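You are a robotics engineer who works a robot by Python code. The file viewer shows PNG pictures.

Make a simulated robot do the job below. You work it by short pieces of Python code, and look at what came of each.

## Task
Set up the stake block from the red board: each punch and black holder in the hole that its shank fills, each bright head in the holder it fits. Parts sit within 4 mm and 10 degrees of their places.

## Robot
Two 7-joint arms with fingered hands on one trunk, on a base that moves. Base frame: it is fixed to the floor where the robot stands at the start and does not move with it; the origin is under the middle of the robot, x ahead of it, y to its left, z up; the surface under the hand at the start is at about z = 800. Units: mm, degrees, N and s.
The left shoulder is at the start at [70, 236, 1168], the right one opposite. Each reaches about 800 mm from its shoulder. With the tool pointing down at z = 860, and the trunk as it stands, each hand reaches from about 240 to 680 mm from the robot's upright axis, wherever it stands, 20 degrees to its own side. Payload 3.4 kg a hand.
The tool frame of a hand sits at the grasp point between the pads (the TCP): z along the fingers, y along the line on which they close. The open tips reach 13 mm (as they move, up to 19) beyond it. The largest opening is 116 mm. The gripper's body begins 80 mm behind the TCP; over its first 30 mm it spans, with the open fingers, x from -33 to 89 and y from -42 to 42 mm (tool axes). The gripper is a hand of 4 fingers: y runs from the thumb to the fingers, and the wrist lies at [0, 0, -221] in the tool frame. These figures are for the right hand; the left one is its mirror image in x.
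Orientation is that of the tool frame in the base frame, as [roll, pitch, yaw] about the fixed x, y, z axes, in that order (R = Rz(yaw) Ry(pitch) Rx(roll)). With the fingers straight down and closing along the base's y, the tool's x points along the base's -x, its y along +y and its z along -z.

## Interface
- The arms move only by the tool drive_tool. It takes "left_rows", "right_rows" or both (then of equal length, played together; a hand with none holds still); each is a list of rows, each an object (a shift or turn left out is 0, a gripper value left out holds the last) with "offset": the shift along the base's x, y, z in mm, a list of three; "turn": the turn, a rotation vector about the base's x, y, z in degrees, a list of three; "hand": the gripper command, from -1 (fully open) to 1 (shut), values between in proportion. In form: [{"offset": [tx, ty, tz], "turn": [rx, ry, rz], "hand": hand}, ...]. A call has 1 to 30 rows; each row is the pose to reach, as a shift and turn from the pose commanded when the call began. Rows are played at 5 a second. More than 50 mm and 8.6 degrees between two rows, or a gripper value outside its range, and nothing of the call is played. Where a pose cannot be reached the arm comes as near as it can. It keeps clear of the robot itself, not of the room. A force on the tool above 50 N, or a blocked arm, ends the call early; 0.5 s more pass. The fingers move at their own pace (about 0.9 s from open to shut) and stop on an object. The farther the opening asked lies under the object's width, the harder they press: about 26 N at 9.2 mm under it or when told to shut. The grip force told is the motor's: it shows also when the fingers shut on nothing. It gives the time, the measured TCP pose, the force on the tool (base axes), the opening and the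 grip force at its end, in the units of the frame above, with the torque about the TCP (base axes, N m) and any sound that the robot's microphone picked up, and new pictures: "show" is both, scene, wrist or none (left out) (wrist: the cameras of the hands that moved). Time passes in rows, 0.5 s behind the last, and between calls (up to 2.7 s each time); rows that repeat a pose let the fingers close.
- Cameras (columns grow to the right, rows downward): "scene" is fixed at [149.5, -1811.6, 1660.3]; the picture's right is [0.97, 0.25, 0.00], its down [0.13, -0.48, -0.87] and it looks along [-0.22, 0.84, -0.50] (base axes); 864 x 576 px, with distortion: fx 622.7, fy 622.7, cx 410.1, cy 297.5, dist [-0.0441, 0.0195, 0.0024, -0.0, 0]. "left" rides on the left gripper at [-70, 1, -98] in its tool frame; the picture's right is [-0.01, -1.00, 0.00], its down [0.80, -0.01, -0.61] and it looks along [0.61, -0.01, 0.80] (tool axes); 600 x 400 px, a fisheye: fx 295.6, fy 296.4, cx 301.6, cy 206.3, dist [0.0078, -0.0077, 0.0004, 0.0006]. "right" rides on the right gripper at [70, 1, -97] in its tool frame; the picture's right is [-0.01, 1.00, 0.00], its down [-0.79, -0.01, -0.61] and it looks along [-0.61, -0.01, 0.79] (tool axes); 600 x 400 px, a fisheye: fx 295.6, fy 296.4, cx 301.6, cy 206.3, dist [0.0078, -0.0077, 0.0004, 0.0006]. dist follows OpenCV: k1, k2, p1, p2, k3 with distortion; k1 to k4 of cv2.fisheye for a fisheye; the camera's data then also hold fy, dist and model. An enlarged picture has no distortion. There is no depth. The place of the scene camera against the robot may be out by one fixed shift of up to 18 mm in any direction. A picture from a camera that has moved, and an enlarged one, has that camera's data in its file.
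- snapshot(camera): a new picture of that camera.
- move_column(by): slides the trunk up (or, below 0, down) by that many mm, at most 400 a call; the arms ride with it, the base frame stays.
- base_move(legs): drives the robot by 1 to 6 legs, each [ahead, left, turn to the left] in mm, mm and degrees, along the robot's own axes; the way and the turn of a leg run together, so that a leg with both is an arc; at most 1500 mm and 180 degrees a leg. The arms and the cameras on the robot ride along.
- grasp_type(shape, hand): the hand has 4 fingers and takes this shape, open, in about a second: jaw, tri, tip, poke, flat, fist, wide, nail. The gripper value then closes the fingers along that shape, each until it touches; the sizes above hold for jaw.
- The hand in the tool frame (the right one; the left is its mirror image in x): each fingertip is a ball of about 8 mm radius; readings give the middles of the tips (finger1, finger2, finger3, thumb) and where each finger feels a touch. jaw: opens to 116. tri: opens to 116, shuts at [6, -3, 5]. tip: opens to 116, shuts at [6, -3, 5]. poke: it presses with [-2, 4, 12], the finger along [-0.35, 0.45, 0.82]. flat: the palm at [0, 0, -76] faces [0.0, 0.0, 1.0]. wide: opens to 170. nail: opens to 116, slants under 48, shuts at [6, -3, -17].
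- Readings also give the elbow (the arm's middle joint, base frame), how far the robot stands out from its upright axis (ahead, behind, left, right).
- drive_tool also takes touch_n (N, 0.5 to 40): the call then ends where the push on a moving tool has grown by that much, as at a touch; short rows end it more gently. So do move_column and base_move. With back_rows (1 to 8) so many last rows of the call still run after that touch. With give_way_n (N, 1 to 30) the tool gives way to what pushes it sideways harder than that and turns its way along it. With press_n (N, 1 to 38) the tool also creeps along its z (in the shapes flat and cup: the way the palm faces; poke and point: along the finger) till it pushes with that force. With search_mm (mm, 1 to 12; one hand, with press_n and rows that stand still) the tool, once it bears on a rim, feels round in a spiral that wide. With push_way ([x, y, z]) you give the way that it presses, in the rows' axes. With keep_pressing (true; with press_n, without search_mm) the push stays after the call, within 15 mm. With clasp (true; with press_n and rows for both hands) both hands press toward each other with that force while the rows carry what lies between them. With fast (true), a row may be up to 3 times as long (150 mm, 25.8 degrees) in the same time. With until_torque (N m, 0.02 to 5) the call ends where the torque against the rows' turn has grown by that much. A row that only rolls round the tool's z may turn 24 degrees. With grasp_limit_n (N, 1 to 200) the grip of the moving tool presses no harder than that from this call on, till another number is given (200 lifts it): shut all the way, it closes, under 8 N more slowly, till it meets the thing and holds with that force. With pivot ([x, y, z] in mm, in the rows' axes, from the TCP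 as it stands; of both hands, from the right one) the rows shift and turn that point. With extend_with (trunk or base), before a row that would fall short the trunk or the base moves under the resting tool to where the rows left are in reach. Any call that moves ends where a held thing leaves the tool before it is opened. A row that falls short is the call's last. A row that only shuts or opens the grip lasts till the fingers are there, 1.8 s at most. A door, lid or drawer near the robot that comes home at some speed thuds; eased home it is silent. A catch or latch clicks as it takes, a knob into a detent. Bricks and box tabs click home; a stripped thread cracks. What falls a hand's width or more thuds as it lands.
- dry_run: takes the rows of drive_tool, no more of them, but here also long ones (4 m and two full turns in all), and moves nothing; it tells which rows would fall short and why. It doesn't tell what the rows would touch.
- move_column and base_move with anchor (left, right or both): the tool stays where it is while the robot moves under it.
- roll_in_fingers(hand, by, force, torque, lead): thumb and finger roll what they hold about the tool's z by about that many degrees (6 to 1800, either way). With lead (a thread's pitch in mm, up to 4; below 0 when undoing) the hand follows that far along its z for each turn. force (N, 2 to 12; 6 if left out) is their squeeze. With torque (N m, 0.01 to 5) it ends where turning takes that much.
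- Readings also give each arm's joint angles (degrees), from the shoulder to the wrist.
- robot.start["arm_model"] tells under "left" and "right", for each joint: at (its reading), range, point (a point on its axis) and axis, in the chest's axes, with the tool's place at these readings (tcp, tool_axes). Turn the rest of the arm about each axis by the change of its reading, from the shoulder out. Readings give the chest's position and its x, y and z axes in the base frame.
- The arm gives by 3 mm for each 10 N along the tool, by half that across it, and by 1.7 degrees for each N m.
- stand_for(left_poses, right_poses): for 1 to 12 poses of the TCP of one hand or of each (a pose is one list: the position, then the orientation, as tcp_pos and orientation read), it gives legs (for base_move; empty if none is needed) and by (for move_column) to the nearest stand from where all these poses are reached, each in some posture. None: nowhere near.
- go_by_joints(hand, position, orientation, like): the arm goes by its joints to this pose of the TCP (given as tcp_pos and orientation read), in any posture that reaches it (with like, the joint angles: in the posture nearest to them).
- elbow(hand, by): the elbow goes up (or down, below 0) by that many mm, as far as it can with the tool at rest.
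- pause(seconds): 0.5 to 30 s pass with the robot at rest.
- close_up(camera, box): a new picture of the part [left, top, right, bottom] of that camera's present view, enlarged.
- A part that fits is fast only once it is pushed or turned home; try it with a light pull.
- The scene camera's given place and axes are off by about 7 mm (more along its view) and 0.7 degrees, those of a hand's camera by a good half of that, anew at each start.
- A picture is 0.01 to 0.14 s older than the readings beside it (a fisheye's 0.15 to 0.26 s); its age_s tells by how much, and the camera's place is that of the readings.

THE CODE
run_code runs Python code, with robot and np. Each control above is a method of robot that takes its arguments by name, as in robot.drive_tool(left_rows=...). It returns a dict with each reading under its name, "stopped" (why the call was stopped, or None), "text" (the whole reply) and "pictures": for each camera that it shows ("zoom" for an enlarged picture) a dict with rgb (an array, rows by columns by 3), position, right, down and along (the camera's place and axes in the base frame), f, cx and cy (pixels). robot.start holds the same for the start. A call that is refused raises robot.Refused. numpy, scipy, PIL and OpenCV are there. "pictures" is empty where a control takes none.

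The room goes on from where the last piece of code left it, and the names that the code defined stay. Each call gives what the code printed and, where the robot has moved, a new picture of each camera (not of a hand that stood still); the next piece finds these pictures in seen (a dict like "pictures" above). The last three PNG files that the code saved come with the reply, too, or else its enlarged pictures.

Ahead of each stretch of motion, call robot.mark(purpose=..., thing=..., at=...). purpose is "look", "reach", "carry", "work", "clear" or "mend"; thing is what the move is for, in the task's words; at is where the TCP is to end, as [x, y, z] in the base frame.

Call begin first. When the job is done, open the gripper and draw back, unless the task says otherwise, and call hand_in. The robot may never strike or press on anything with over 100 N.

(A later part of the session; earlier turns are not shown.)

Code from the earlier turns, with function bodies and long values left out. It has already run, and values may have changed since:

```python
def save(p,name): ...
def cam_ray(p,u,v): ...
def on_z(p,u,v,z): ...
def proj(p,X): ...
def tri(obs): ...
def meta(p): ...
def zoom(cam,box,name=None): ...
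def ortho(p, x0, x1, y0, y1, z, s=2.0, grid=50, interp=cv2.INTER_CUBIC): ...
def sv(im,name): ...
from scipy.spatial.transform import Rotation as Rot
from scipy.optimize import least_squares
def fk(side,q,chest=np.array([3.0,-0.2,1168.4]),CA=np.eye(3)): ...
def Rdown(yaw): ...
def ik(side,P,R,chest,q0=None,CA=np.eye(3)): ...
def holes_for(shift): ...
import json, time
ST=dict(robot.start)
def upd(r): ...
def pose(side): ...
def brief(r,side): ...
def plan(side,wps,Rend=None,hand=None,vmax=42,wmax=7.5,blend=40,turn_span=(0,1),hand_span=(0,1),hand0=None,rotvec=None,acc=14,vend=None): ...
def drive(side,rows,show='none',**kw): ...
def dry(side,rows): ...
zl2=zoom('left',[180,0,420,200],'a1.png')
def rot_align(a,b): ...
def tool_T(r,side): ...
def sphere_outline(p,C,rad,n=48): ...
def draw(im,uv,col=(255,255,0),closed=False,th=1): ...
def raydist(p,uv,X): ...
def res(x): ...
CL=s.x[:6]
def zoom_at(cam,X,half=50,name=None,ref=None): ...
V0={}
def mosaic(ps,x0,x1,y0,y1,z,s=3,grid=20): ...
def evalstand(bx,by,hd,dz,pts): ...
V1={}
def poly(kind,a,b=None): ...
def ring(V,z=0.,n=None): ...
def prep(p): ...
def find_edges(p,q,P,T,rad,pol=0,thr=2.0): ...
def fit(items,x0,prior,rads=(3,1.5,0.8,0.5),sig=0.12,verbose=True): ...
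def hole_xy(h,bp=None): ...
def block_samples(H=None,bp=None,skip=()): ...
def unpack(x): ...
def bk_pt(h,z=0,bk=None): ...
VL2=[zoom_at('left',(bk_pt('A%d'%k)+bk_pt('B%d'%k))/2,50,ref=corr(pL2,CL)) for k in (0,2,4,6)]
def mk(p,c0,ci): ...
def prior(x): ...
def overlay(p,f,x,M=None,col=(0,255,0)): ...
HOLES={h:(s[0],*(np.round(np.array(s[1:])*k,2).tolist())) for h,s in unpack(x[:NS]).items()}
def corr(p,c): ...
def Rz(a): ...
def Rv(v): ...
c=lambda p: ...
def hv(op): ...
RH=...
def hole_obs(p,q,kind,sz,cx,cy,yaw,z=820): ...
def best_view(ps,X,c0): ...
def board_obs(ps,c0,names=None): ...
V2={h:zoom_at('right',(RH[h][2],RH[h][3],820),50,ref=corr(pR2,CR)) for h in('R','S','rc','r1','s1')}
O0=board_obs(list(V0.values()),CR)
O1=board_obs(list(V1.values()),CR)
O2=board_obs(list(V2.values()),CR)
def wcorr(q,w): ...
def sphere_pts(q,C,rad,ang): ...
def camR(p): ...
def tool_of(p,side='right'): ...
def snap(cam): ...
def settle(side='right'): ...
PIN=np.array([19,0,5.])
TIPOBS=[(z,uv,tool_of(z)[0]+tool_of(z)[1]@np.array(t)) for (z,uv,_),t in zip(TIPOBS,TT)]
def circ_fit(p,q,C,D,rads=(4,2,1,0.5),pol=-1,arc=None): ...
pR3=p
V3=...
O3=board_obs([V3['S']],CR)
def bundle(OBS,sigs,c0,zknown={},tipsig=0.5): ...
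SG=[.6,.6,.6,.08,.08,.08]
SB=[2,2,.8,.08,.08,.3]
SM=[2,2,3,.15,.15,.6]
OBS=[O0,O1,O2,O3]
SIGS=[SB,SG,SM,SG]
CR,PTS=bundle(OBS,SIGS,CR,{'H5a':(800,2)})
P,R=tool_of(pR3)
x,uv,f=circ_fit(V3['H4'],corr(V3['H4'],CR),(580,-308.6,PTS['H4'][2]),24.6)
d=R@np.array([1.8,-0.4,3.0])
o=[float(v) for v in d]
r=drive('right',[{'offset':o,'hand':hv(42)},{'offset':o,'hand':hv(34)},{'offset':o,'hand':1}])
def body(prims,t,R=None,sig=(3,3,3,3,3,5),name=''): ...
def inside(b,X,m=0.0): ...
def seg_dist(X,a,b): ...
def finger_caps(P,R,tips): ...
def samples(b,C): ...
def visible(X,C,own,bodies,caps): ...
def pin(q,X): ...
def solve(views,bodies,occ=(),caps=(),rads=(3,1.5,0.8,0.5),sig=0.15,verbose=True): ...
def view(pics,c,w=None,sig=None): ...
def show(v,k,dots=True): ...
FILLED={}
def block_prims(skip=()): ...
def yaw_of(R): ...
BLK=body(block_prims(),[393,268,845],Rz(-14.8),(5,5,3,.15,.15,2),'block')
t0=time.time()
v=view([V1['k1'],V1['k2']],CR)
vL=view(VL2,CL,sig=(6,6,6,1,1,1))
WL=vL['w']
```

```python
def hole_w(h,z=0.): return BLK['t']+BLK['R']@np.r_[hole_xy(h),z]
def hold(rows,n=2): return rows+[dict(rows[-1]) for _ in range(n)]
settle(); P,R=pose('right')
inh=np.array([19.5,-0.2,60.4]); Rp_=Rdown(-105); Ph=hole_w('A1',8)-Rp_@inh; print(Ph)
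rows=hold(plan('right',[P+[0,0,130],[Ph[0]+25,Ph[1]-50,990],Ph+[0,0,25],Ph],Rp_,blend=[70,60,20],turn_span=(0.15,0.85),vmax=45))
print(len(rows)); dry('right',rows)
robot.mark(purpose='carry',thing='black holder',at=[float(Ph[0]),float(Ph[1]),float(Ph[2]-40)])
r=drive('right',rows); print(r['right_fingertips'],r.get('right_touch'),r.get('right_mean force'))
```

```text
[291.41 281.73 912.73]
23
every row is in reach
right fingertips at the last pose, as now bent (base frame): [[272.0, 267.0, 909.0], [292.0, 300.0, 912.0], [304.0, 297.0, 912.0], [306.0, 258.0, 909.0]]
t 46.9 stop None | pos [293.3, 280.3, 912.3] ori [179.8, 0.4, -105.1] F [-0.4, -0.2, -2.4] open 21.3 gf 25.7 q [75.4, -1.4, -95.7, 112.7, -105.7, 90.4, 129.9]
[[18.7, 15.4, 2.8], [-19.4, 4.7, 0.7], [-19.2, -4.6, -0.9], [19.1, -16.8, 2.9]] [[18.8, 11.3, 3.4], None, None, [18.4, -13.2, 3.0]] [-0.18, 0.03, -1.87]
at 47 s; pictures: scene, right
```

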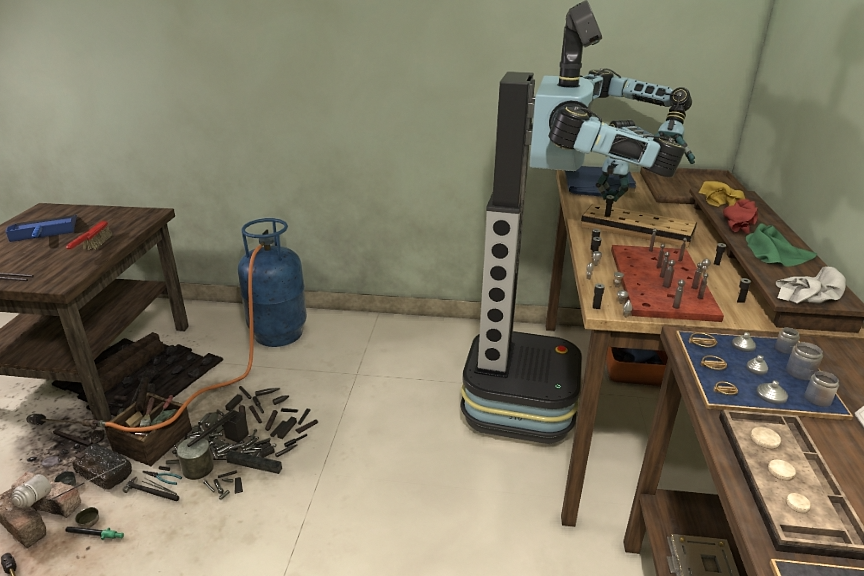

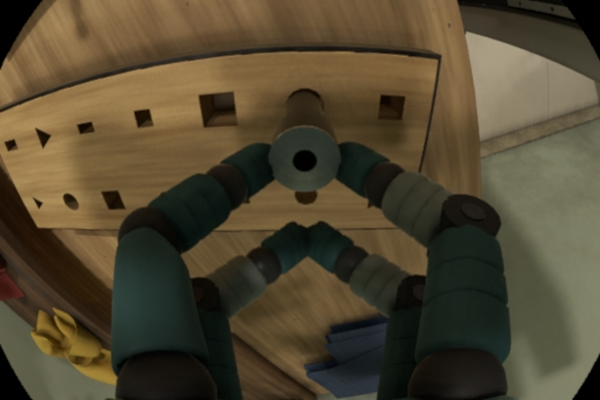

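```python
def ngon(n,D,a0=0): t=np.radians(a0)+np.arange(n)*2*np.pi/n; return np.c_[np.cos(t),np.sin(t)]*D/2
def holder_prims(shank,socket=None):
    pr=[shank,('cyl',26.0,45.,64.4),('ring',poly('circ',25.0),65.,-1)]
    if socket is not None: pr.append(('ring',socket,65.,1))
    return pr
def take(X,others=(),left=True,lh=50):
    pr=settle('right'); q=corr(pr,CR)
    R_=[zoom_at('right',X,50,ref=q)]+[zoom_at('right',o,50,ref=q) for o in others]
    L_=[]
    if left:
        ql=wcorr(corr(snap('left'),CL),WL); L_=[zoom_at('left',X,lh,ref=ql)]+[zoom_at('left',o,lh,ref=ql) for o in others]
    return R_,L_
R_,L_=take(hole_w('A1',25),[hole_w('A0'),hole_w('A2'),hole_w('A4')])
sv(np.hstack([R_[0]['rgb'],L_[0]['rgb'][::-1,::-1]]),'a1.png')
P,R=pose('right'); caps=finger_caps(P,R,ST['right_fingertips'])
part=body(holder_prims(('cyl',20.2,0.,45.,1)),P+R@inh,np.eye(3),(3,3,3,3,3,.01),'part'); part['piv']=55
BLK['prims']=block_prims(['A1']); BLK['sig']=np.array([4,4,1.5,.15,.15,2])
vR=view(R_,CR); vL=view(L_,CL,WL,(3,3,3,.3,.3,.3))
solve([vR,vL],[BLK,part],caps=caps,rads=(4,3,1.5,0.8,0.5))
def report(part,h):
    e=BLK['R'].T@(part['t']-hole_w(h)); Rr=BLK['R'].T@part['R']
    print('foot-hole (block axes)',e,'tilt',np.degrees(Rr[:2,2]),'yaw',round(yaw_of(Rr),2),'sd',part['sd'],'| block',BLK['t'],round(yaw_of(BLK['R']),2)); return e,Rr
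report(part,'A1'); print('in hand',R.T@(part['t']-P),vL['w'])
sv(np.hstack([show(vR,0),show(vL,0)[::-1,::-1]]),'a2.png')
```

```text
v0/block n133 med0.04 in100% | v0/part n64 med0.04 in98% | v1/block n229 med0.03 in100% | v1/part n55 med0.06 in91%
foot-hole (block axes) [ 0.06 -1.99  5.38] tilt [ 0.83 -2.27] yaw 14.8 sd [0.04 0.05 0.1  0.06 0.05 0.01] | block [392.65 266.13 845.45] -14.8
in hand [21.31 -0.06 61.87] [-1.13 -1.34  1.1   0.29 -0.   -0.29]
at 47 s; pictures: a1.png, a2.png
```

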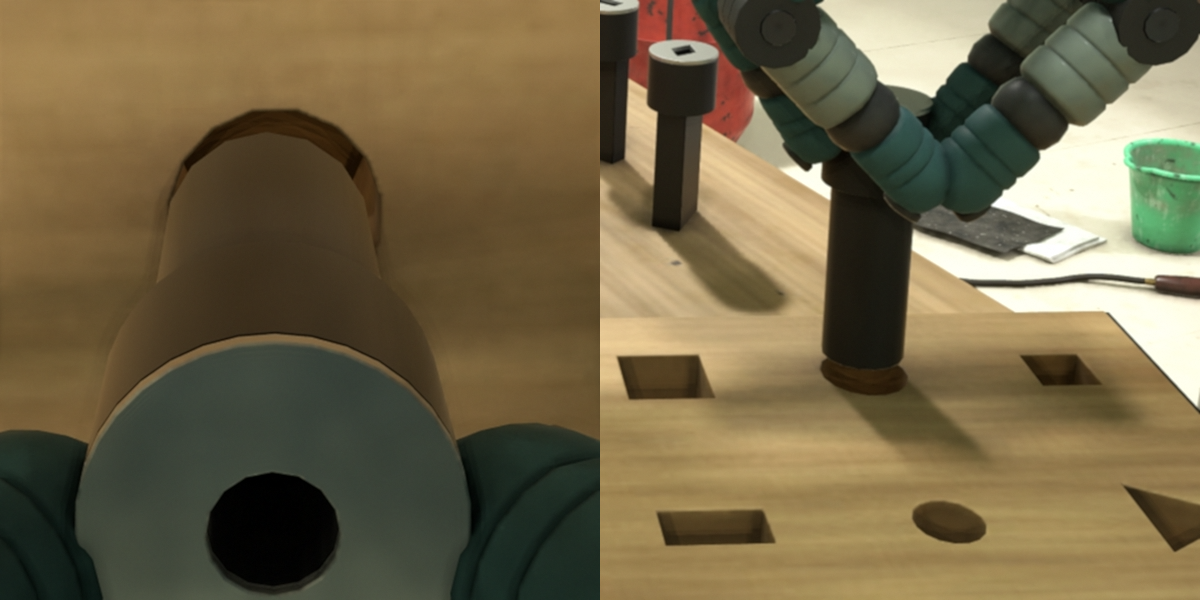

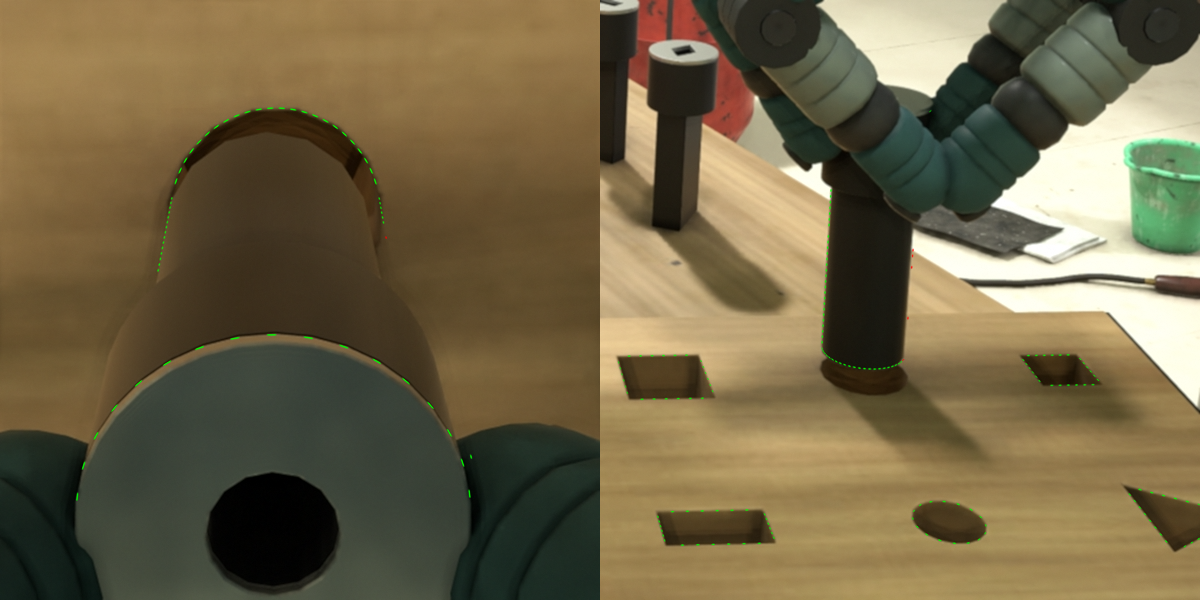

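```python
_samples0=samples
NOFOOT=[False]
def samples(b,C):
    P,T,pol=_samples0(b,C)
    if NOFOOT[0] and b['name']=='part' and len(P):
        d=C-b['t']
        if d[2]/np.linalg.norm(d)>0.8: k=P[:,2]>3; return P[k],T[k],pol[k]
    return P,T,pol
def holder_prims(shank,socket=None):
    pr=[shank,('cyl',25.8,45.,64.4),('ring',poly('circ',25.7),64.6,-1)]
    return pr
def fit_scene(R_,L_,part,caps,extra=(),occ=(),rads=(3,2,1.2,0.8)):
    global WL
    BLK['sig']=np.array([4,4,1.5,.15,.15,2]); vR=view(R_,CR); vL=view(L_,CL,WL,(3,3,3,.3,.3,.3)); vs=[vR,vL] if L_ else [vR]
    solve(vs,[BLK],occ=[part]+list(occ),caps=caps,rads=(4,2,1,0.5),verbose=False)
    BLK['sig']=np.array([.3,.3,.3,.05,.05,.1]); vL['sig']=(.3,.3,.3,.05,.05,.05)
    NOFOOT[0]=True; solve(vs,[BLK,part]+list(extra),occ=occ,caps=caps,rads=rads,verbose=False)
    NOFOOT[0]=False; solve(vs,[BLK,part]+list(extra),occ=occ,caps=caps,rads=(0.6,0.45))
    WL=vL['w']; return vR,vL
part=body(holder_prims(('cyl',19.7,0.,45.,1)),P+R@inh,np.eye(3),(3,3,3,3,3,.01),'part'); part['piv']=55
vR,vL=fit_scene(R_,L_,part,caps)
report(part,'A1'); print('in hand',R.T@(part['t']-P),WL)
sv(np.hstack([show(vR,0),show(vL,0)[::-1,::-1]]),'a2.png')
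```

```text
v0/block n130 med0.04 in100% | v0/part n67 med0.05 in99% | v1/block n224 med0.03 in100% | v1/part n73 med0.03 in100%
foot-hole (block axes) [ 0.86 -0.18  6.11] tilt [ 0.38 -3.56] yaw 14.79 sd [0.04 0.06 0.08 0.07 0.06 0.01] | block [392.63 266.13 845.44] -14.8
in hand [19.48 -0.82 61.19] [-1.17 -1.27  1.08  0.27 -0.02 -0.29]
at 47 s; pictures: a2.png
```

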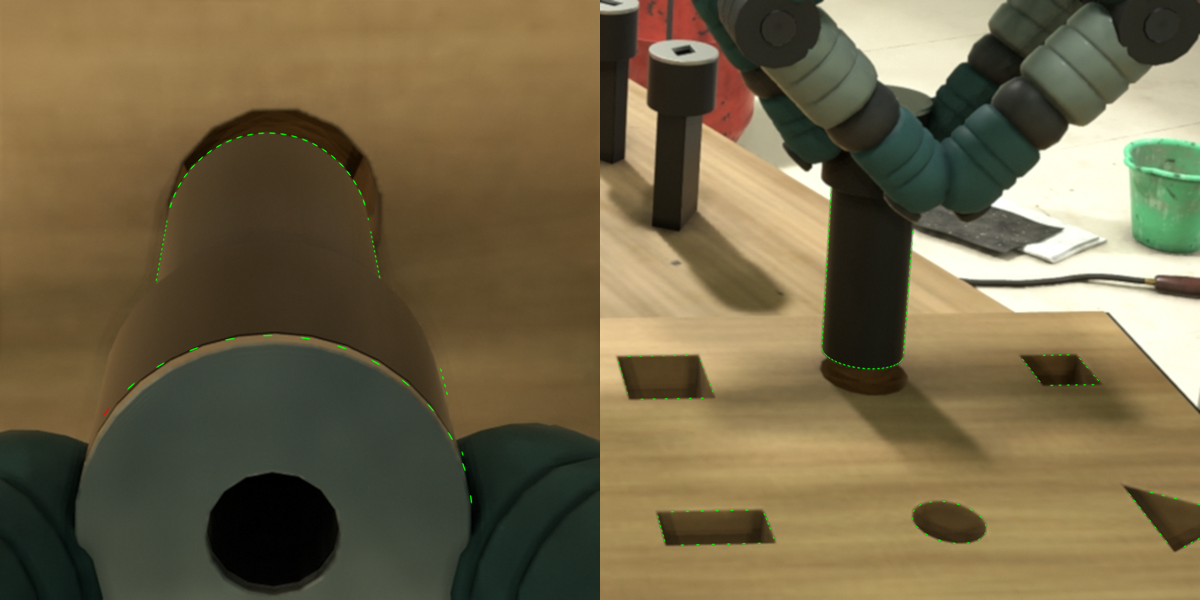

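```python
pr=snap('right'); zt_=zoom_at('right',part['t']+part['R'][:,2]*65,50,ref=corr(pr,CR))
def top_fit(z,C0,D=25.0):
    q=corr(z,CR); P,R=tool_of(z)
    def f(x):
        Pp,T=ring(poly('circ',D)); return q,Pp+x[:3],T,0,np.ones(len(Pp),bool)
    x,sd,M=fit([(z,f)],C0,lambda x:(x-C0)/5,rads=(2,1,0.4,0.25),verbose=True); return R.T@(x-P),overlay(z,f,x)
a,i1=top_fit(zt_,part['t']+part['R'][:,2]*65); b,i2=top_fit(V3['H4'],PTS['H4']); print(a,b)
sv(np.hstack([i1,i2]),'a1.png')
```

```text
fit: [(22, 0.08)]
fit: [(35, 0.03)]
[24.53 -0.85 -6.05] [20.83 -0.43 -1.67]
at 47 s; pictures: a1.png
```

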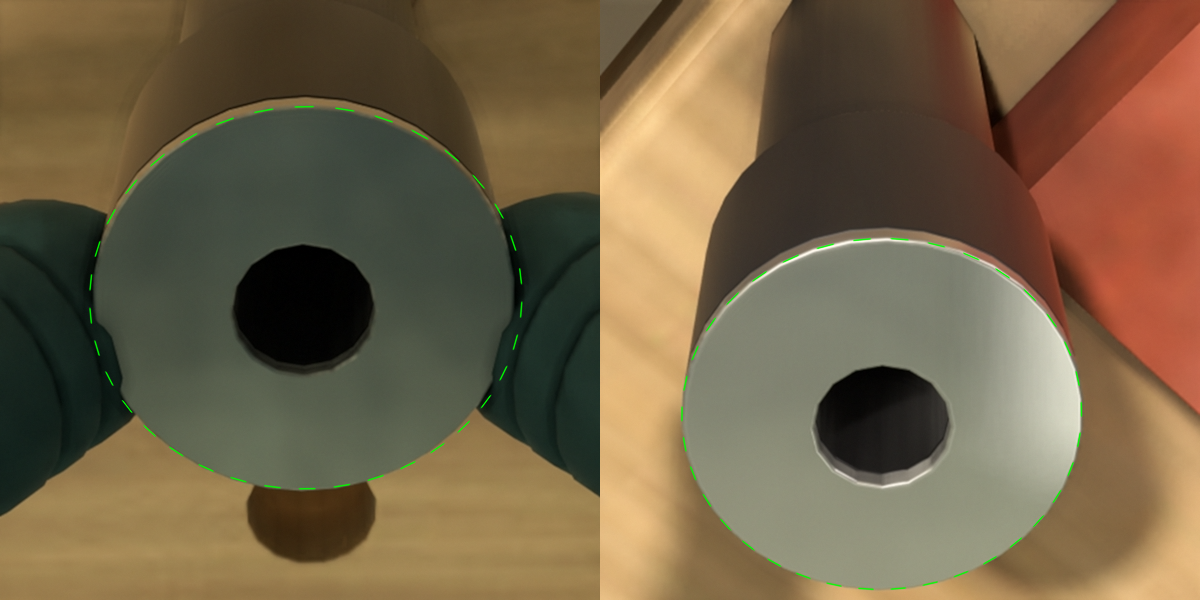

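```python
def delta(part,tgt,Rt,sym,side='right'):
    """tool shift and turn that put the part's foot at tgt, upright in Rt, yaw by symmetry (0: any)"""
    P,R=pose(side); Rr=Rt.T@part['R']; y=yaw_of(Rr)
    yd=y if not sym else sym*np.round(y/sym)
    dR=Rt@Rz(yd)@part['R'].T
    return tgt-dR@(part['t']-P)-P, Rot.from_matrix(dR).as_rotvec(degrees=True), dR
def row(o,t=(0,0,0),**k): return dict(offset=[float(v) for v in o],turn=[float(v) for v in t],**k)
settle(); o,t,dR=delta(part,hole_w('A1',2.0),BLK['R'],0); print(o,t)
P0,R0=pose('right'); inh_t,inh_R=R0.T@(part['t']-P0),R0.T@part['R']
r=drive('right',hold([row(o*0.5,t*0.5),row(o,t)]),grasp_limit_n=12); print(r['right_fingertips'],r.get('right_touch'))
R_,L_=take(hole_w('A1',25),[hole_w('A0'),hole_w('A2'),hole_w('A4')])
P,R=pose('right'); print('moved',P-P0,Rot.from_matrix(R@R0.T).as_rotvec(degrees=True)); caps=finger_caps(P,R,ST['right_fingertips'])
part['t'],part['R']=P+R@inh_t,R@inh_R
vR,vL=fit_scene(R_,L_,part,caps); report(part,'A1'); print('in hand',R.T@(part['t']-P),WL)
sv(np.hstack([show(vR,0),show(vL,0)[::-1,::-1]]),'a2.png')
```

```text
[-0.2   4.14 -5.43] [-3.54  0.54 -0.02]
t 48.3 stop None | pos [292.3, 284.1, 906.6] ori [-179.8, -3.4, -105.2] F [0.1, 0.1, -0.8] open 20.8 gf 11.9 q [75.2, -5.0, -96.5, 108.0, -103.7, 92.4, 129.0]
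[[18.7, 15.4, 2.8], [-17.9, 6.3, 0.4], [-18.9, -6.3, 0.2], [18.9, -18.0, 3.2]] [[19.6, 10.4, 2.8], None, None, [20.0, -13.3, 4.0]]
moved [-0.46  3.26 -6.26] [-3.68  0.69  0.07]
v0/block n129 med0.03 in100% | v0/part n53 med0.07 in94% | v1/block n225 med0.03 in100% | v1/part n59 med0.03 in98%
foot-hole (block axes) [-1.61 -0.12 -0.72] tilt [ 1.77 -0.31] yaw 14.79 sd [0.05 0.05 0.1  0.07 0.07 0.01] | block [392.63 266.38 844.98] -14.71
in hand [18.29  0.7  63.46] [-1.64 -0.89  0.84  0.3  -0.01 -0.18]
at 48 s; pictures: scene, right, a2.png
```

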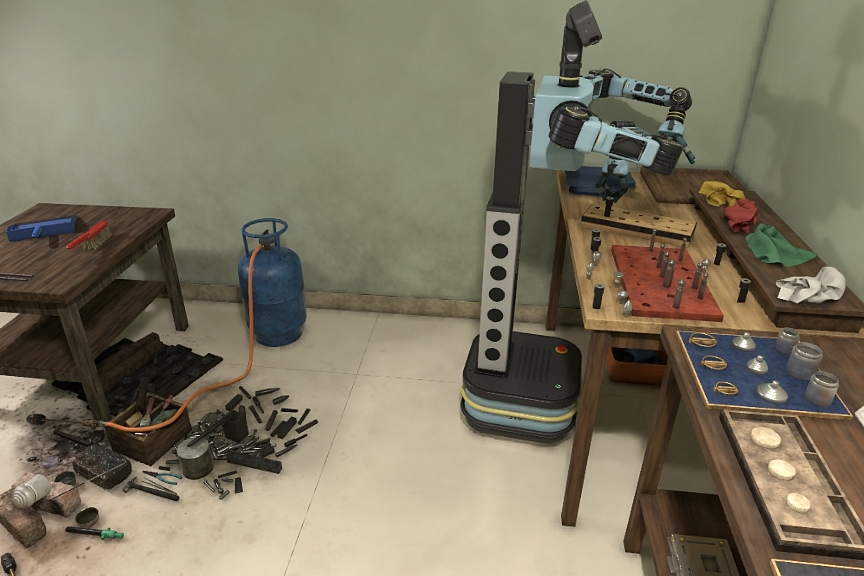

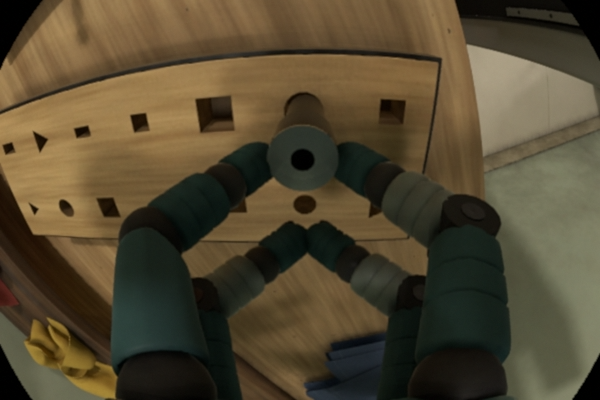

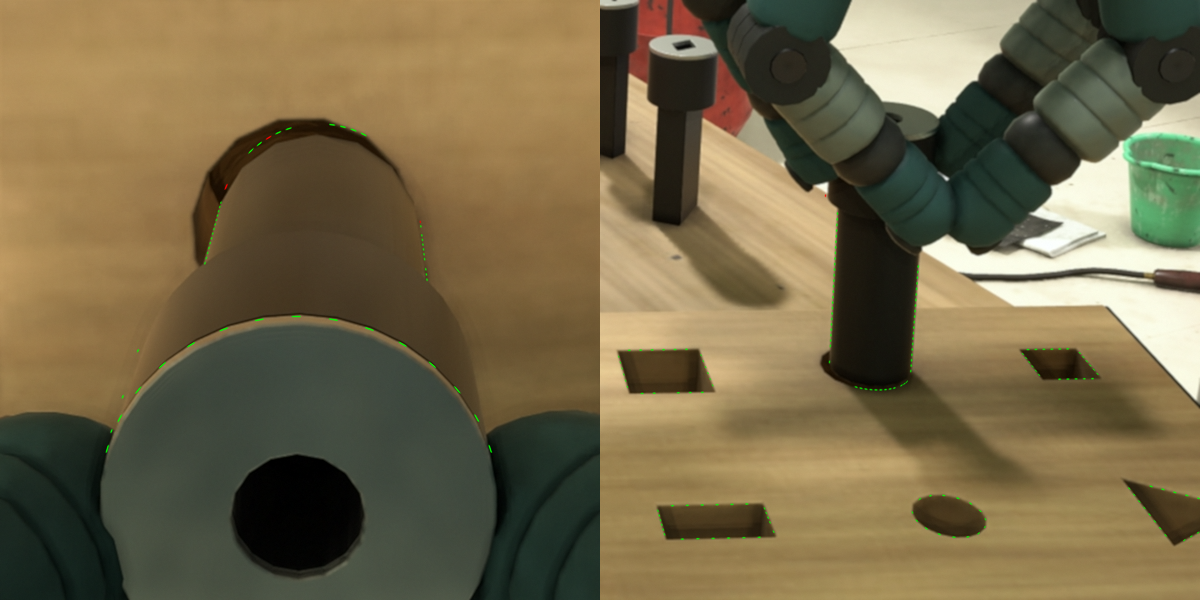

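```python
import copy
def score(vs,part,rim):
    tot=0
    for v in vs:
        q=v['q'][0]; C=q['position']
        for k,X,T,e in v['M']:
            own=inside(part,X,0.6)
            if not own.any(): continue
            X,e=X[own],e[own]; g=np.abs(e)<0.17
            if rim is not None:
                d=X-C; Y=C+d*(((rim[0]-C)@rim[1][:,2])/(d@rim[1][:,2]))[:,None]; L=((Y-rim[0])@rim[1])[:,:2]
                V=rim[2]; W=np.roll(V,-1,0); dist=np.min([seg_dist(L,a,b) for a,b in zip(V,W)],0); g&=dist>0.3
            tot+=g.sum()
    return tot
def fit_part(vs,part,caps,rim,occ=(),ref=None,wide=True):
    ref=BLK if ref is None else ref
    t0,R0=part['t'].copy(),part['R'].copy(); b0=(ref['t'].copy(),ref['R'].copy()); w0=[v['w'].copy() for v in vs]
    sg=ref['sig'].copy(); best=None; C=vs[0]['q'][0]['position']; ex=(C-t0)*[1,1,0]; ex/=np.linalg.norm(ex)
    def reset(t,R):
        part['t'],part['R']=t.copy(),R.copy(); ref['t'],ref['R']=b0[0].copy(),b0[1].copy()
        for v,w in zip(vs,w0): v['w']=w.copy()
    NOFOOT[0]=True; solve(vs,[part],occ=occ,caps=caps,rads=(3,2,1.2,0.8) if wide else (1.5,0.8),verbose=False); NOFOOT[0]=False
    t1,R1=part['t'].copy(),part['R'].copy(); out=[]
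    for tb,Rb in((t1,R1),(t0,R0)):
        for dz,dx in((0,0),(1.2,0),(-1.2,0),(2.4,0),(0,1.2),(0,-1.2),(1.2,-1.2),(1.2,1.2))[:8 if tb is t1 else 3]:
            reset(tb+[0,0,dz]+ex*dx,Rb); solve(vs,[part],occ=occ,caps=caps,rads=(1.0,0.6,0.45),verbose=False)
            s=score(vs,part,rim); out.append(int(s))
            if best is None or s>best[0]: best=(s,part['t'].copy(),part['R'].copy())
    reset(best[1],best[2]); print('scores',out)
def fit_scene(R_,L_,part,caps,h=None,occ=()):
    global WL
    BLK['sig']=np.array([4,4,1.5,.15,.15,2]); vR=view(R_,CR); vL=view(L_,CL,WL,(3,3,3,.3,.3,.3)); vs=[vR,vL] if L_ else [vR]
    solve(vs,[BLK],occ=[part]+list(occ),caps=caps,rads=(4,2,1,0.5),verbose=False)
    vL['sig']=None; rim=(hole_w(h),BLK['R'],poly(*HOLES[h])) if h else None
    fit_part(vs,part,caps,rim,occ)
    BLK['sig']=np.array([.2,.2,.2,.05,.05,.1]); vL['sig']=(.2,.2,.2,.03,.03,.03)
    solve(vs,[BLK,part],occ=occ,caps=caps,rads=(0.45,0.4))
    WL=vL['w']; return vR,vL
part['t'],part['R']=P+R@inh_t,R@inh_R
t0=time.time(); vR,vL=fit_scene(R_,L_,part,caps,'A1'); report(part,'A1'); print('in hand',R.T@(part['t']-P),WL,time.time()-t0)
sv(np.hstack([show(vR,0),show(vL,0)[::-1,::-1]]),'a2.png')
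```

```text
scores [91, 110, 87, 107, 82, 97, 96, 100, 28, 16, 25]
v0/block n124 med0.03 in100% | v0/part n59 med0.08 in95% | v1/block n224 med0.03 in100% | v1/part n68 med0.03 in100%
foot-hole (block axes) [-1.37  0.63  0.72] tilt [ 1.56 -1.3 ] yaw 14.81 sd [0.05 0.05 0.08 0.06 0.06 0.01] | block [392.62 266.38 844.99] -14.71
in hand [17.63  0.47 61.95] [-1.62 -0.9   0.9   0.31 -0.01 -0.19] 3.616004467010498
at 48 s; pictures: a2.png
```

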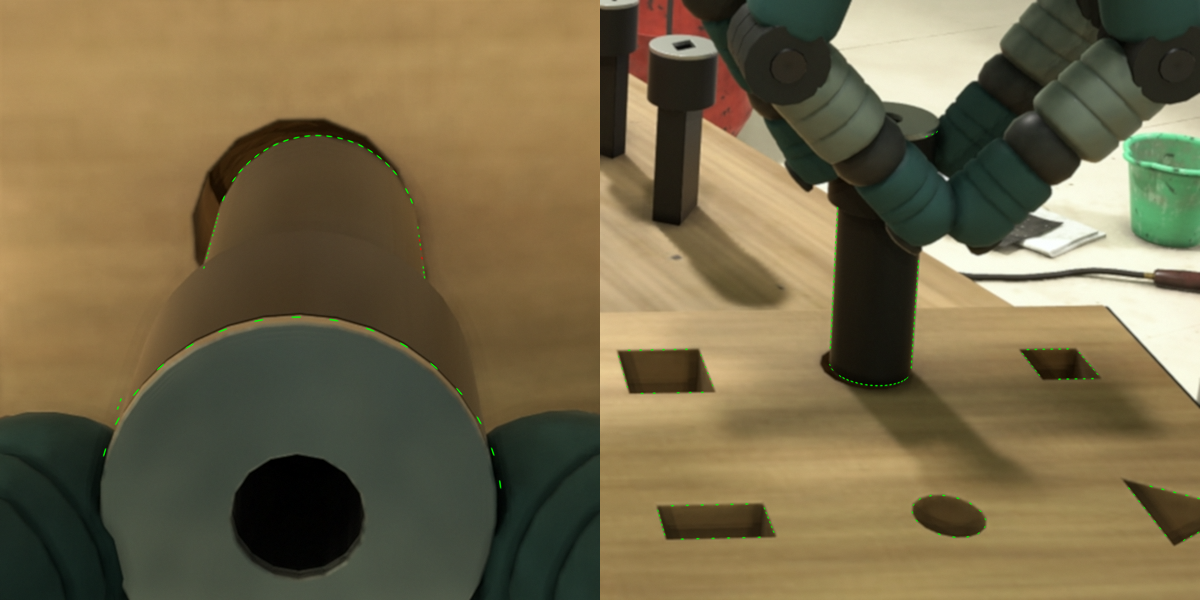

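```python
q=corr(zl2,CL)
for a,b in (((453,41),(431,52)),((126,29),(153,43))):
    T_=on_z(q,*a,843); zs_=np.arange(795,843,0.5); e=[np.linalg.norm((on_z(q,*b,z)-T_)[:2]) for z in zs_]; print('depth',843-zs_[np.argmin(e)],min(e))
settle(); o=hole_w('A1',0.9)-part['t']; print(o)
rows=[row(o),row(o)]+[row(o+[0,0,-d]) for d in (1,2,3.2,4.5,6,8)]
r=drive('right',rows,touch_n=3); print(r.get('right_touch'))
```

```text
depth 31.0 0.25754373491454086
depth 30.0 0.07263812983309005
[ 1.16 -0.96  0.18]
t 50.3 stop None | pos [293.9, 284.1, 899.5] ori [-179.8, -3.4, -105.2] F [0.8, 0.5, -1.7] open 20.3 gf 12.0 q [74.8, -4.6, -97.3, 107.6, -104.4, 91.6, 128.6]
[[20.4, 11.5, 3.9], None, None, [19.9, -13.6, 4.2]]
at 50 s; pictures: scene, right
```

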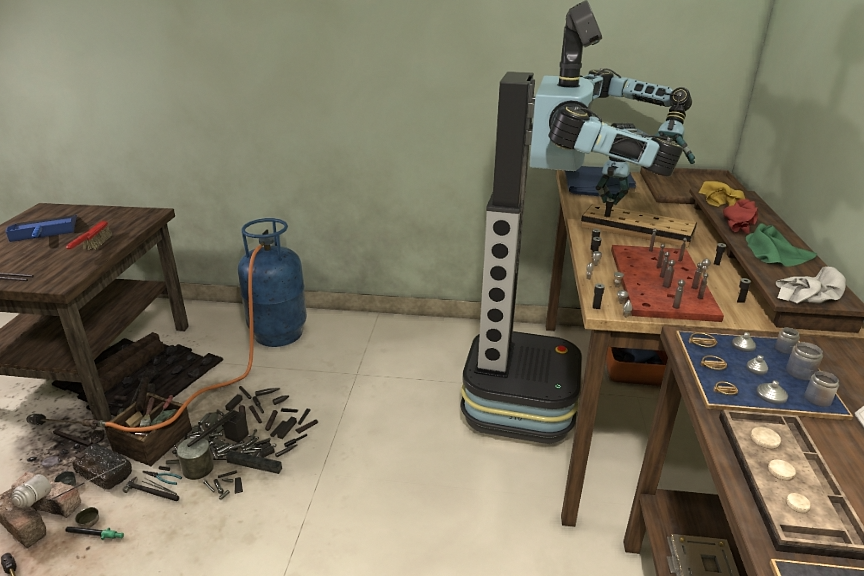

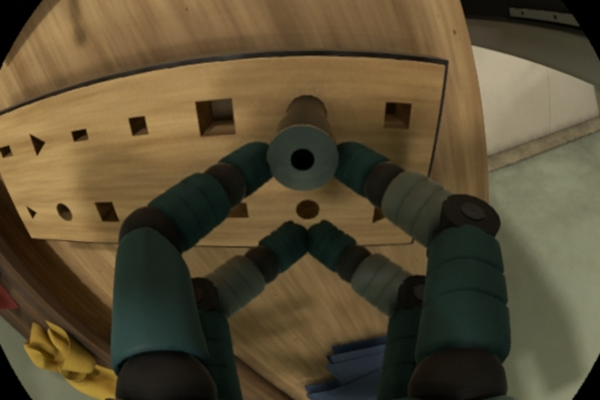

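```python
P1,R1=P.copy(),R.copy(); inh_t,inh_R=R1.T@(part['t']-P1),R1.T@part['R']
settle(); P,R=pose('right'); part['t'],part['R']=P+R@inh_t,R@inh_R; report(part,'A1')
part['t']=hole_w('A1',-7.0)
o,t,dR=delta(part,hole_w('A1',-7.0),BLK['R'],0); print(o,t)
rows=[row(o*min(1,d/12)+[0,0,-d],t*min(1,d/12)) for d in (4,9,14,18.5,21,22.5,23.7,24.9,26)]
r=drive('right',rows,touch_n=4); print(r.get('right_touch'))
settle(); print((pose('right')[0]+pose('right')[1]@inh_t)-hole_w('A1'))
```

```text
foot-hole (block axes) [ 0.84  1.03 -7.83] tilt [ 1.64 -1.36] yaw 14.82 sd [0.05 0.05 0.08 0.06 0.06 0.01] | block [392.62 266.38 844.99] -14.71
[-1.3   1.81 -0.54] [-1.73 -1.24  0.02]
t 52.5 stop stopped in row 9 (right hand): the force on the tool changed by as much as was asked; the commanded pose now lies on the row's line, as far along as the tool got | pos [292.7, 285.7, 878.2] ori [-178.1, -4.8, -105.2] F [-0.2, -0.1, 0.6] open 20.9 gf 12.1 q [73.6, -7.0, -100.7, 104.6, -106.5, 91.0, 129.0]
[[20.2, 11.0, 3.9], None, None, [19.8, -13.3, 3.5]]
[ -0.17   1.42 -27.83]
at 52 s; pictures: scene, right
```

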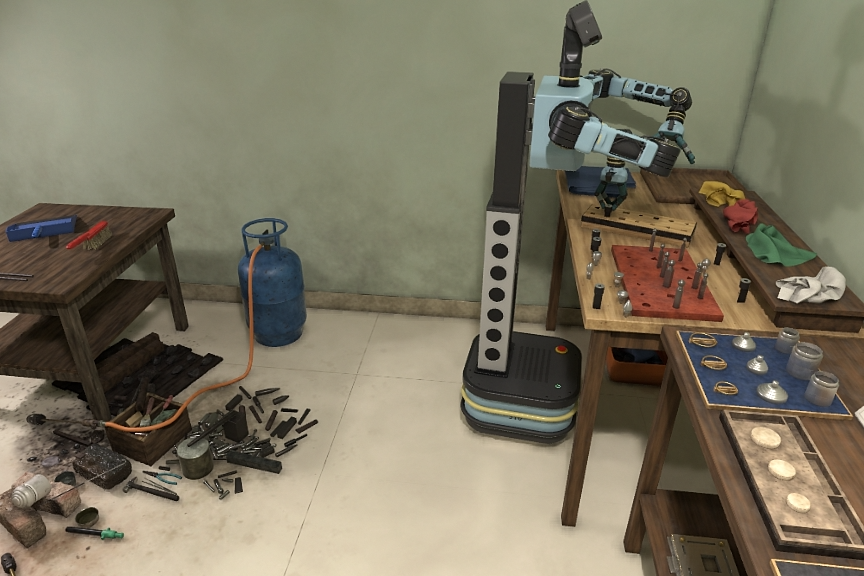

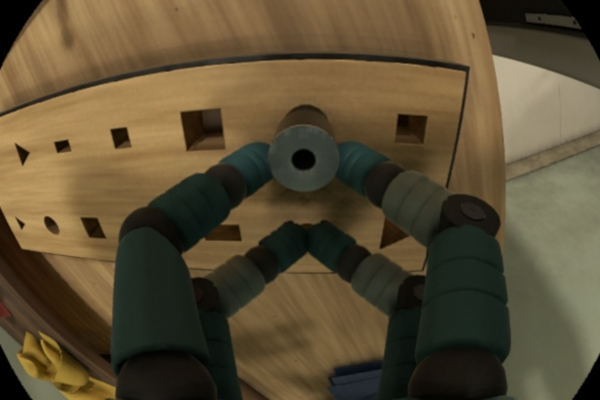

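```python
for z in (865,870,875,880):
    a=on_z(corr(V1['H6'],CR),np.array([0,600.]),np.array([545,478.]),z); b=on_z(corr(V3['H5'],CR),np.array([0,520.]),np.array([378,600.]),z); c_=on_z(corr(V0['g'],CR),np.array([0,600.]),np.array([562,510.]),z)
    print(z,a[:,:2].ravel(),b[:,:2].ravel(),c_[:,:2].ravel())
pl=snap('left'); zl=zoom_at('left',pose('right')[0]+[0,0,50],90,ref=wcorr(corr(pl,CL),WL)); q=wcorr(corr(zl,CL),WL); im=zl['rgb'].copy()
P,R=pose('right')
for a,b,rr in finger_caps(P,R,ST['right_fingertips']):
    for s in np.linspace(0,1,4): draw(im,sphere_outline(q,a+(b-a)*s,rr))
zs=zoom('scene',[570,130,690,230])
sv(im[::-1,::-1].copy(),'a1.png'); save(zs,'a2.png'); sv(np.hstack([V1['H6']['rgb'],V0['g']['rgb']]),'a3.png')
```

```text
865 [645.34 -26.44 627.75 114.9 ] [ 660.06 -218.11  641.07 -102.21] [ 679.82 -251.73  661.03  -91.08]
870 [641.75 -26.34 624.44 112.82] [ 653.84 -225.34  635.89 -115.78] [ 674.05 -251.03  655.59  -93.21]
875 [638.17 -26.24 621.12 110.73] [ 647.62 -232.57  630.7  -129.36] [ 668.28 -250.33  650.15  -95.34]
880 [634.58 -26.15 617.81 108.65] [ 641.39 -239.8   625.52 -142.93] [ 662.5  -249.62  644.71  -97.47]
at 52 s; pictures: a1.png, a2.png, a3.png
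```

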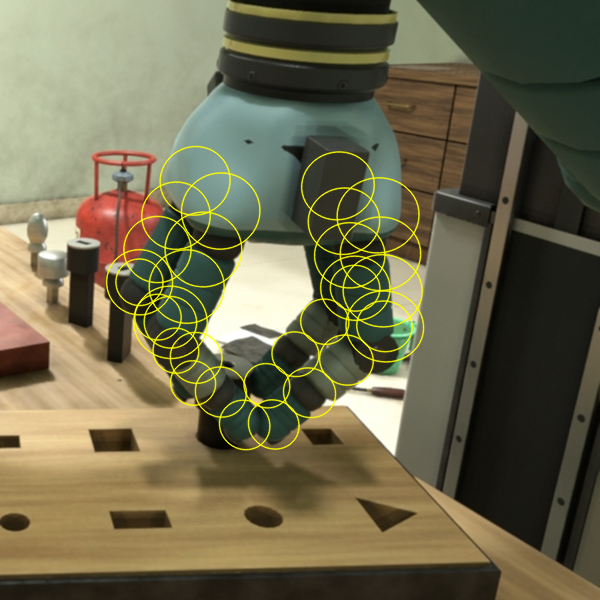

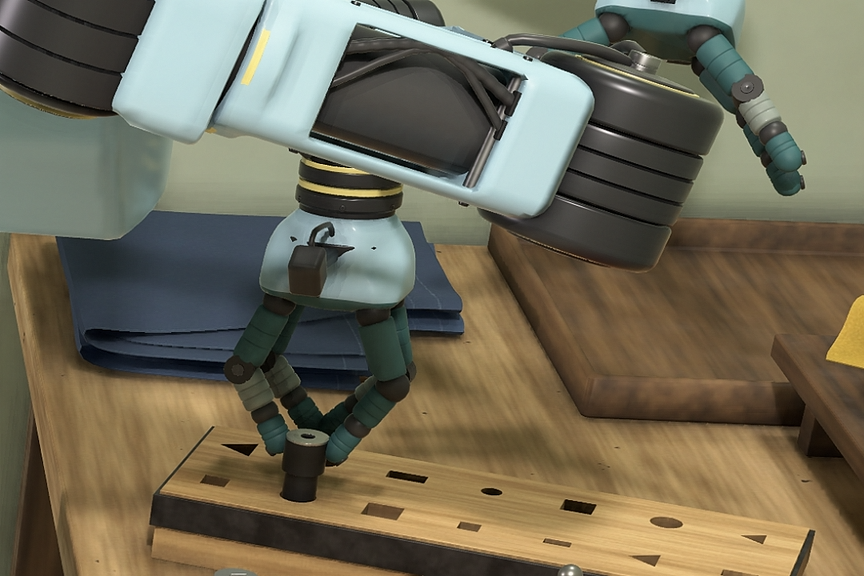

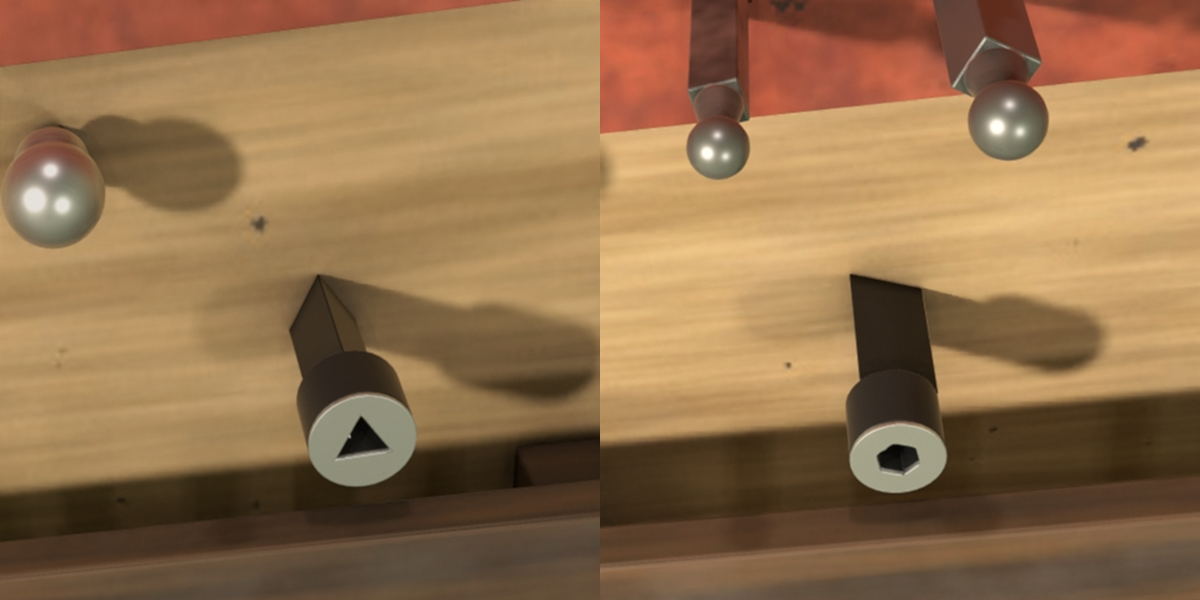

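```python
def finger_caps(P,R,tips):
    caps=[]
    for t in tips:
        t=np.array(t,float); s=np.sign(t[1]); base=np.array([t[0],s*25,-78.]); w=abs(t[1])
        k=np.array([t[0],s*np.interp(w,[6,17,31,66],[39,43,50,60]),np.interp(w,[6,17,31,66],[-32,-36,-39,-45])])
        caps+=[(P+R@t,P+R@k,9.8),(P+R@k,P+R@base,13.)]
    return caps
SH={'H1':('rect',18,9),'H2':('rect',22,11),'H3':('sq',20),'H5':('tri',22.4),'H6':('tri',18)}
def mk_holder(n,xy,yaw,z=800.):
    sh=('cyl',19.7,0.,45.,1) if n=='H4' else ('prism',poly(*SH[n]),0.,45.)
    b=body(holder_prims(sh),[xy[0],xy[1],z],Rz(yaw),(3,3,1.0,.2,.2,8),'part'); b['id']=n; return b
PARTS={}
ims=[]
for n,xy,yaw,pics in (('H6',(614.5,58),11.5,[[V1['H6']]]),('H5',(640.8,-171.2),45,[[V3['H5']],[V1['H5']]])):
    b=mk_holder(n,xy,yaw); vs=[view(p,CR) for p in pics]; solve(vs,[b],rads=(3,2,1,0.6,0.5)); print(n,b['t'],yaw_of(b['R']),b['sd']); PARTS[n]=b; ims.append(show(vs[0],0))
sv(np.hstack(ims),'a1.png')
```

```text
v0/part n139 med0.05 in98%
H6 [617.51  58.23 797.9 ] 9.76432425128584 [0.28 0.11 0.55 0.05 0.08 0.15]
v0/part n136 med0.12 in89% | v1/part n78 med0.08 in95%
H5 [ 640.46 -171.15  800.79] 44.597742645287575 [0.03 0.05 0.03 0.07 0.05 0.11]
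at 52 s; pictures: a1.png
```

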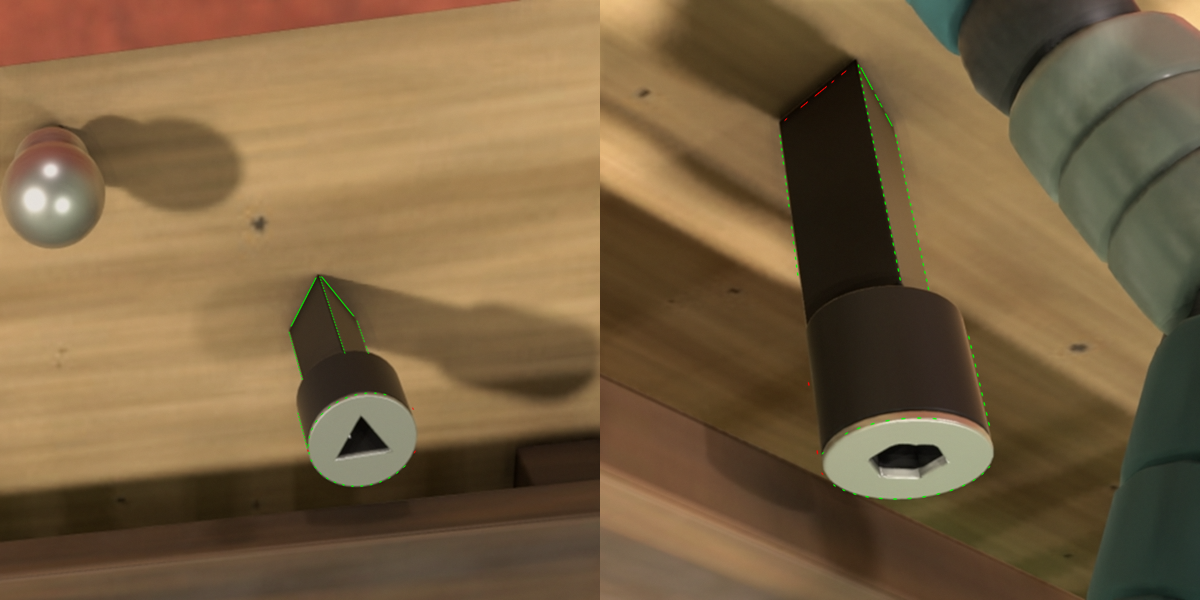

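```python
def q7_after(yaw_new):
    return ST['right_joint angles'][6]
def turn_to(Rend,dyaw=None):
    """rotation vector to Rend; dyaw picks the way round"""
    P,R=pose('right'); rv=Rot.from_matrix(Rend@R.T).as_rotvec(degrees=True)
    if dyaw is not None and dyaw*rv[2]<0 and abs(dyaw)>90:
        a=np.linalg.norm(rv); rv=-rv/a*(360-a)
    return rv
def pin_pose(xy,zgrip,yaw):
    R=Rdown(yaw); return np.array([xy[0],xy[1],zgrip])-R@PIN,R
def leave_to(Pg,Rg,op_rel,op_next,zc=950,hover=45,dyaw=None,via=(),thing='',was=''):
    settle(); P,R=pose('right')
    robot.mark(purpose='clear',thing=was,at=[float(P[0]),float(P[1]),float(zc)])
    Ph=Pg+[0,0,hover]; wps=[[P[0],P[1],max(zc,P[2]+45)]]+list(via)+([[Ph[0],Ph[1],zc]] if zc>Ph[2]+5 else [])+[Ph]
    L=sum(np.linalg.norm(np.array(b)-np.array(a)) for a,b in zip([P]+wps[:-1],wps))
    rows=plan('right',wps,rotvec=turn_to(Rg,dyaw),hand=hv(op_next),hand0=hv(op_rel),hand_span=(min(.5,70/L),min(.9,70/L+.3)),blend=[35]+[60]*len(via)+[30],turn_span=(min(.4,45/L),1-min(.2,20/L)),vmax=46,wmax=8.3)
    d_=robot.dry_run(right_rows=rows[:30])
    if 'every row is in reach' not in d_['text']: print(d_['text']); return None
    r=upd(robot.drive_tool(right_rows=[row([0,0,0],hand=hv(op_rel))]))
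    robot.mark(purpose='reach',thing=thing,at=[float(v) for v in Pg])
    return drive('right',hold(rows))
FILLED['A1']='H4'
Pg,Rg=pin_pose((616,58.2),856,7)
r=leave_to(Pg,Rg,42,44,zc=950,thing='black holder',was='black holder')
```

```text
t 58.2 stop None | pos [598.8, 55.3, 904.3] ori [179.8, 0.3, 6.8] F [0.3, 0.0, -0.6] open 43.1 gf 0.1 q [81.6, 29.6, -92.2, 78.8, -96.0, 82.5, -47.1]
at 58 s; pictures: scene, right
```

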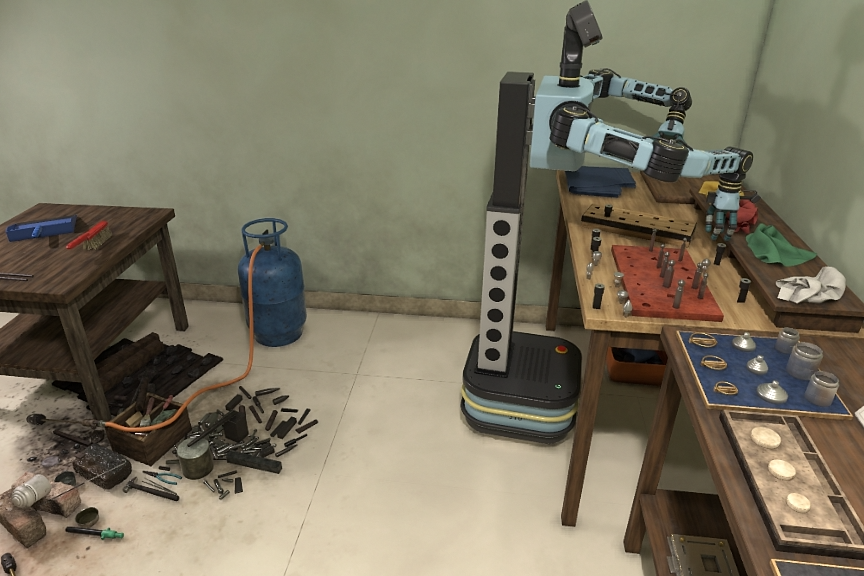

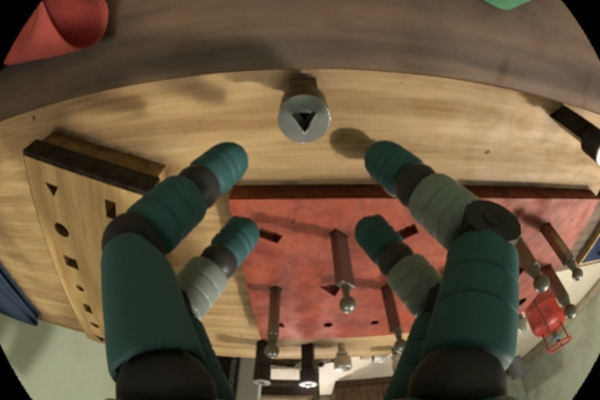

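```python
pR4=settle(); q=corr(pR4,CR)
V4={'H6':zoom_at('right',(616,58,835),50,ref=q),'a':zoom_at('right',(495,50,830),50,ref=q),'P6':zoom_at('right',(503,18,860),50,ref=q),'b':zoom_at('right',(470,-20,830),55,ref=q),'hd':zoom_at('right',(255,0,835),50,ref=q),'k':zoom_at('right',hole_w('A6'),55,ref=q),'k2':zoom_at('right',hole_w('B5'),55,ref=q),'P2':zoom_at('right',(433,-48,860),50,ref=q),'P1':zoom_at('right',(420,67,860),50,ref=q)}
for h in RH:
    if h in PTS: RH[h]=(RH[h][0],RH[h][1],PTS[h][0],PTS[h][1],{'T':18.7,'t2':-76.2,'hx':15.6,'S':-10.2}.get(h,RH[h][4]))
O4=board_obs([V4['a'],V4['b'],V4['P6']],CR,['rc2','T','Rc','hx'])
b=PARTS['H6']; b['t'][2]=800; v=view([V4['H6']],CR); solve([v],[b],rads=(3,2,1,0.6,0.5)); print(b['t'],yaw_of(b['R']),b['sd'])
def check_seated(n,h,b,rads=(3,2,1,0.6,0.5)):
    ql=wcorr(corr(snap('left'),CL),WL); L_=[zoom_at('left',hole_w(h,25),50,ref=ql)]+[zoom_at('left',hole_w(k),50,ref=ql) for k in('A1','A3','A5') if k!=h]
    B=dict(BLK); B['prims']=block_prims([h]); B['sig']=np.array([3,3,.3,.03,.03,1]); v=view(L_,CL,WL)
    solve([v],[B],occ=[b],rads=(3,1.5,0.7),verbose=False); print('block moved',B['t']-BLK['t'],round(yaw_of(B['R'])-yaw_of(BLK['R']),2))
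    b['t']=B['t']+B['R']@np.r_[hole_xy(h),-30]; b['sig']=np.array([.3,.3,4,1.5,1.5,2]); b['piv']=20
    b2=dict(b); b2['prims']=[(p[0],p[1],31.,p[3]) if p[0] in('prism','cyl') and p[2]==0 else p for p in b['prims']]
    NOFOOT[0]=False; b2['occ']=1
    solve([v],[b2],rads=rads); b['t'],b['R']=b2['t'],b2['R']
    print(n,'in',h,'foot',B['R'].T@(b['t']-B['t'])-np.r_[hole_xy(h),0],'tilt',np.degrees((B['R'].T@b['R'])[:2,2])); return show(v,0)[::-1,::-1]
PARTS['H4']=mk_holder('H4',(0,0),0)
im=check_seated('H4','A1',PARTS['H4'])
sv(np.hstack([show(v,0),im]),'a1.png'); sv(np.hstack([V4['P6']['rgb'][::-1,::-1],V4['hd']['rgb'][::-1,::-1]]),'a2.png')
```

```text
T [428.77   6.67  18.69   1.05] 0.92 | Rc [510.23 -41.39 -51.46   1.08] 0.58 | rc2 [497.33  72.9   68.46   1.04] 0.79 | 
v0/part n114 med0.08 in97%
[617.15  57.89 795.69] 10.323807580236586 [0.07 0.05 0.25 0.06 0.05 0.45]
block moved [0.2  0.17 0.18] -0.0
v0/part n30 med0.06 in87%
H4 in A1 foot [ -0.36  -0.8  -26.55] tilt [0.94 2.12]
at 58 s; pictures: a1.png, a2.png
```

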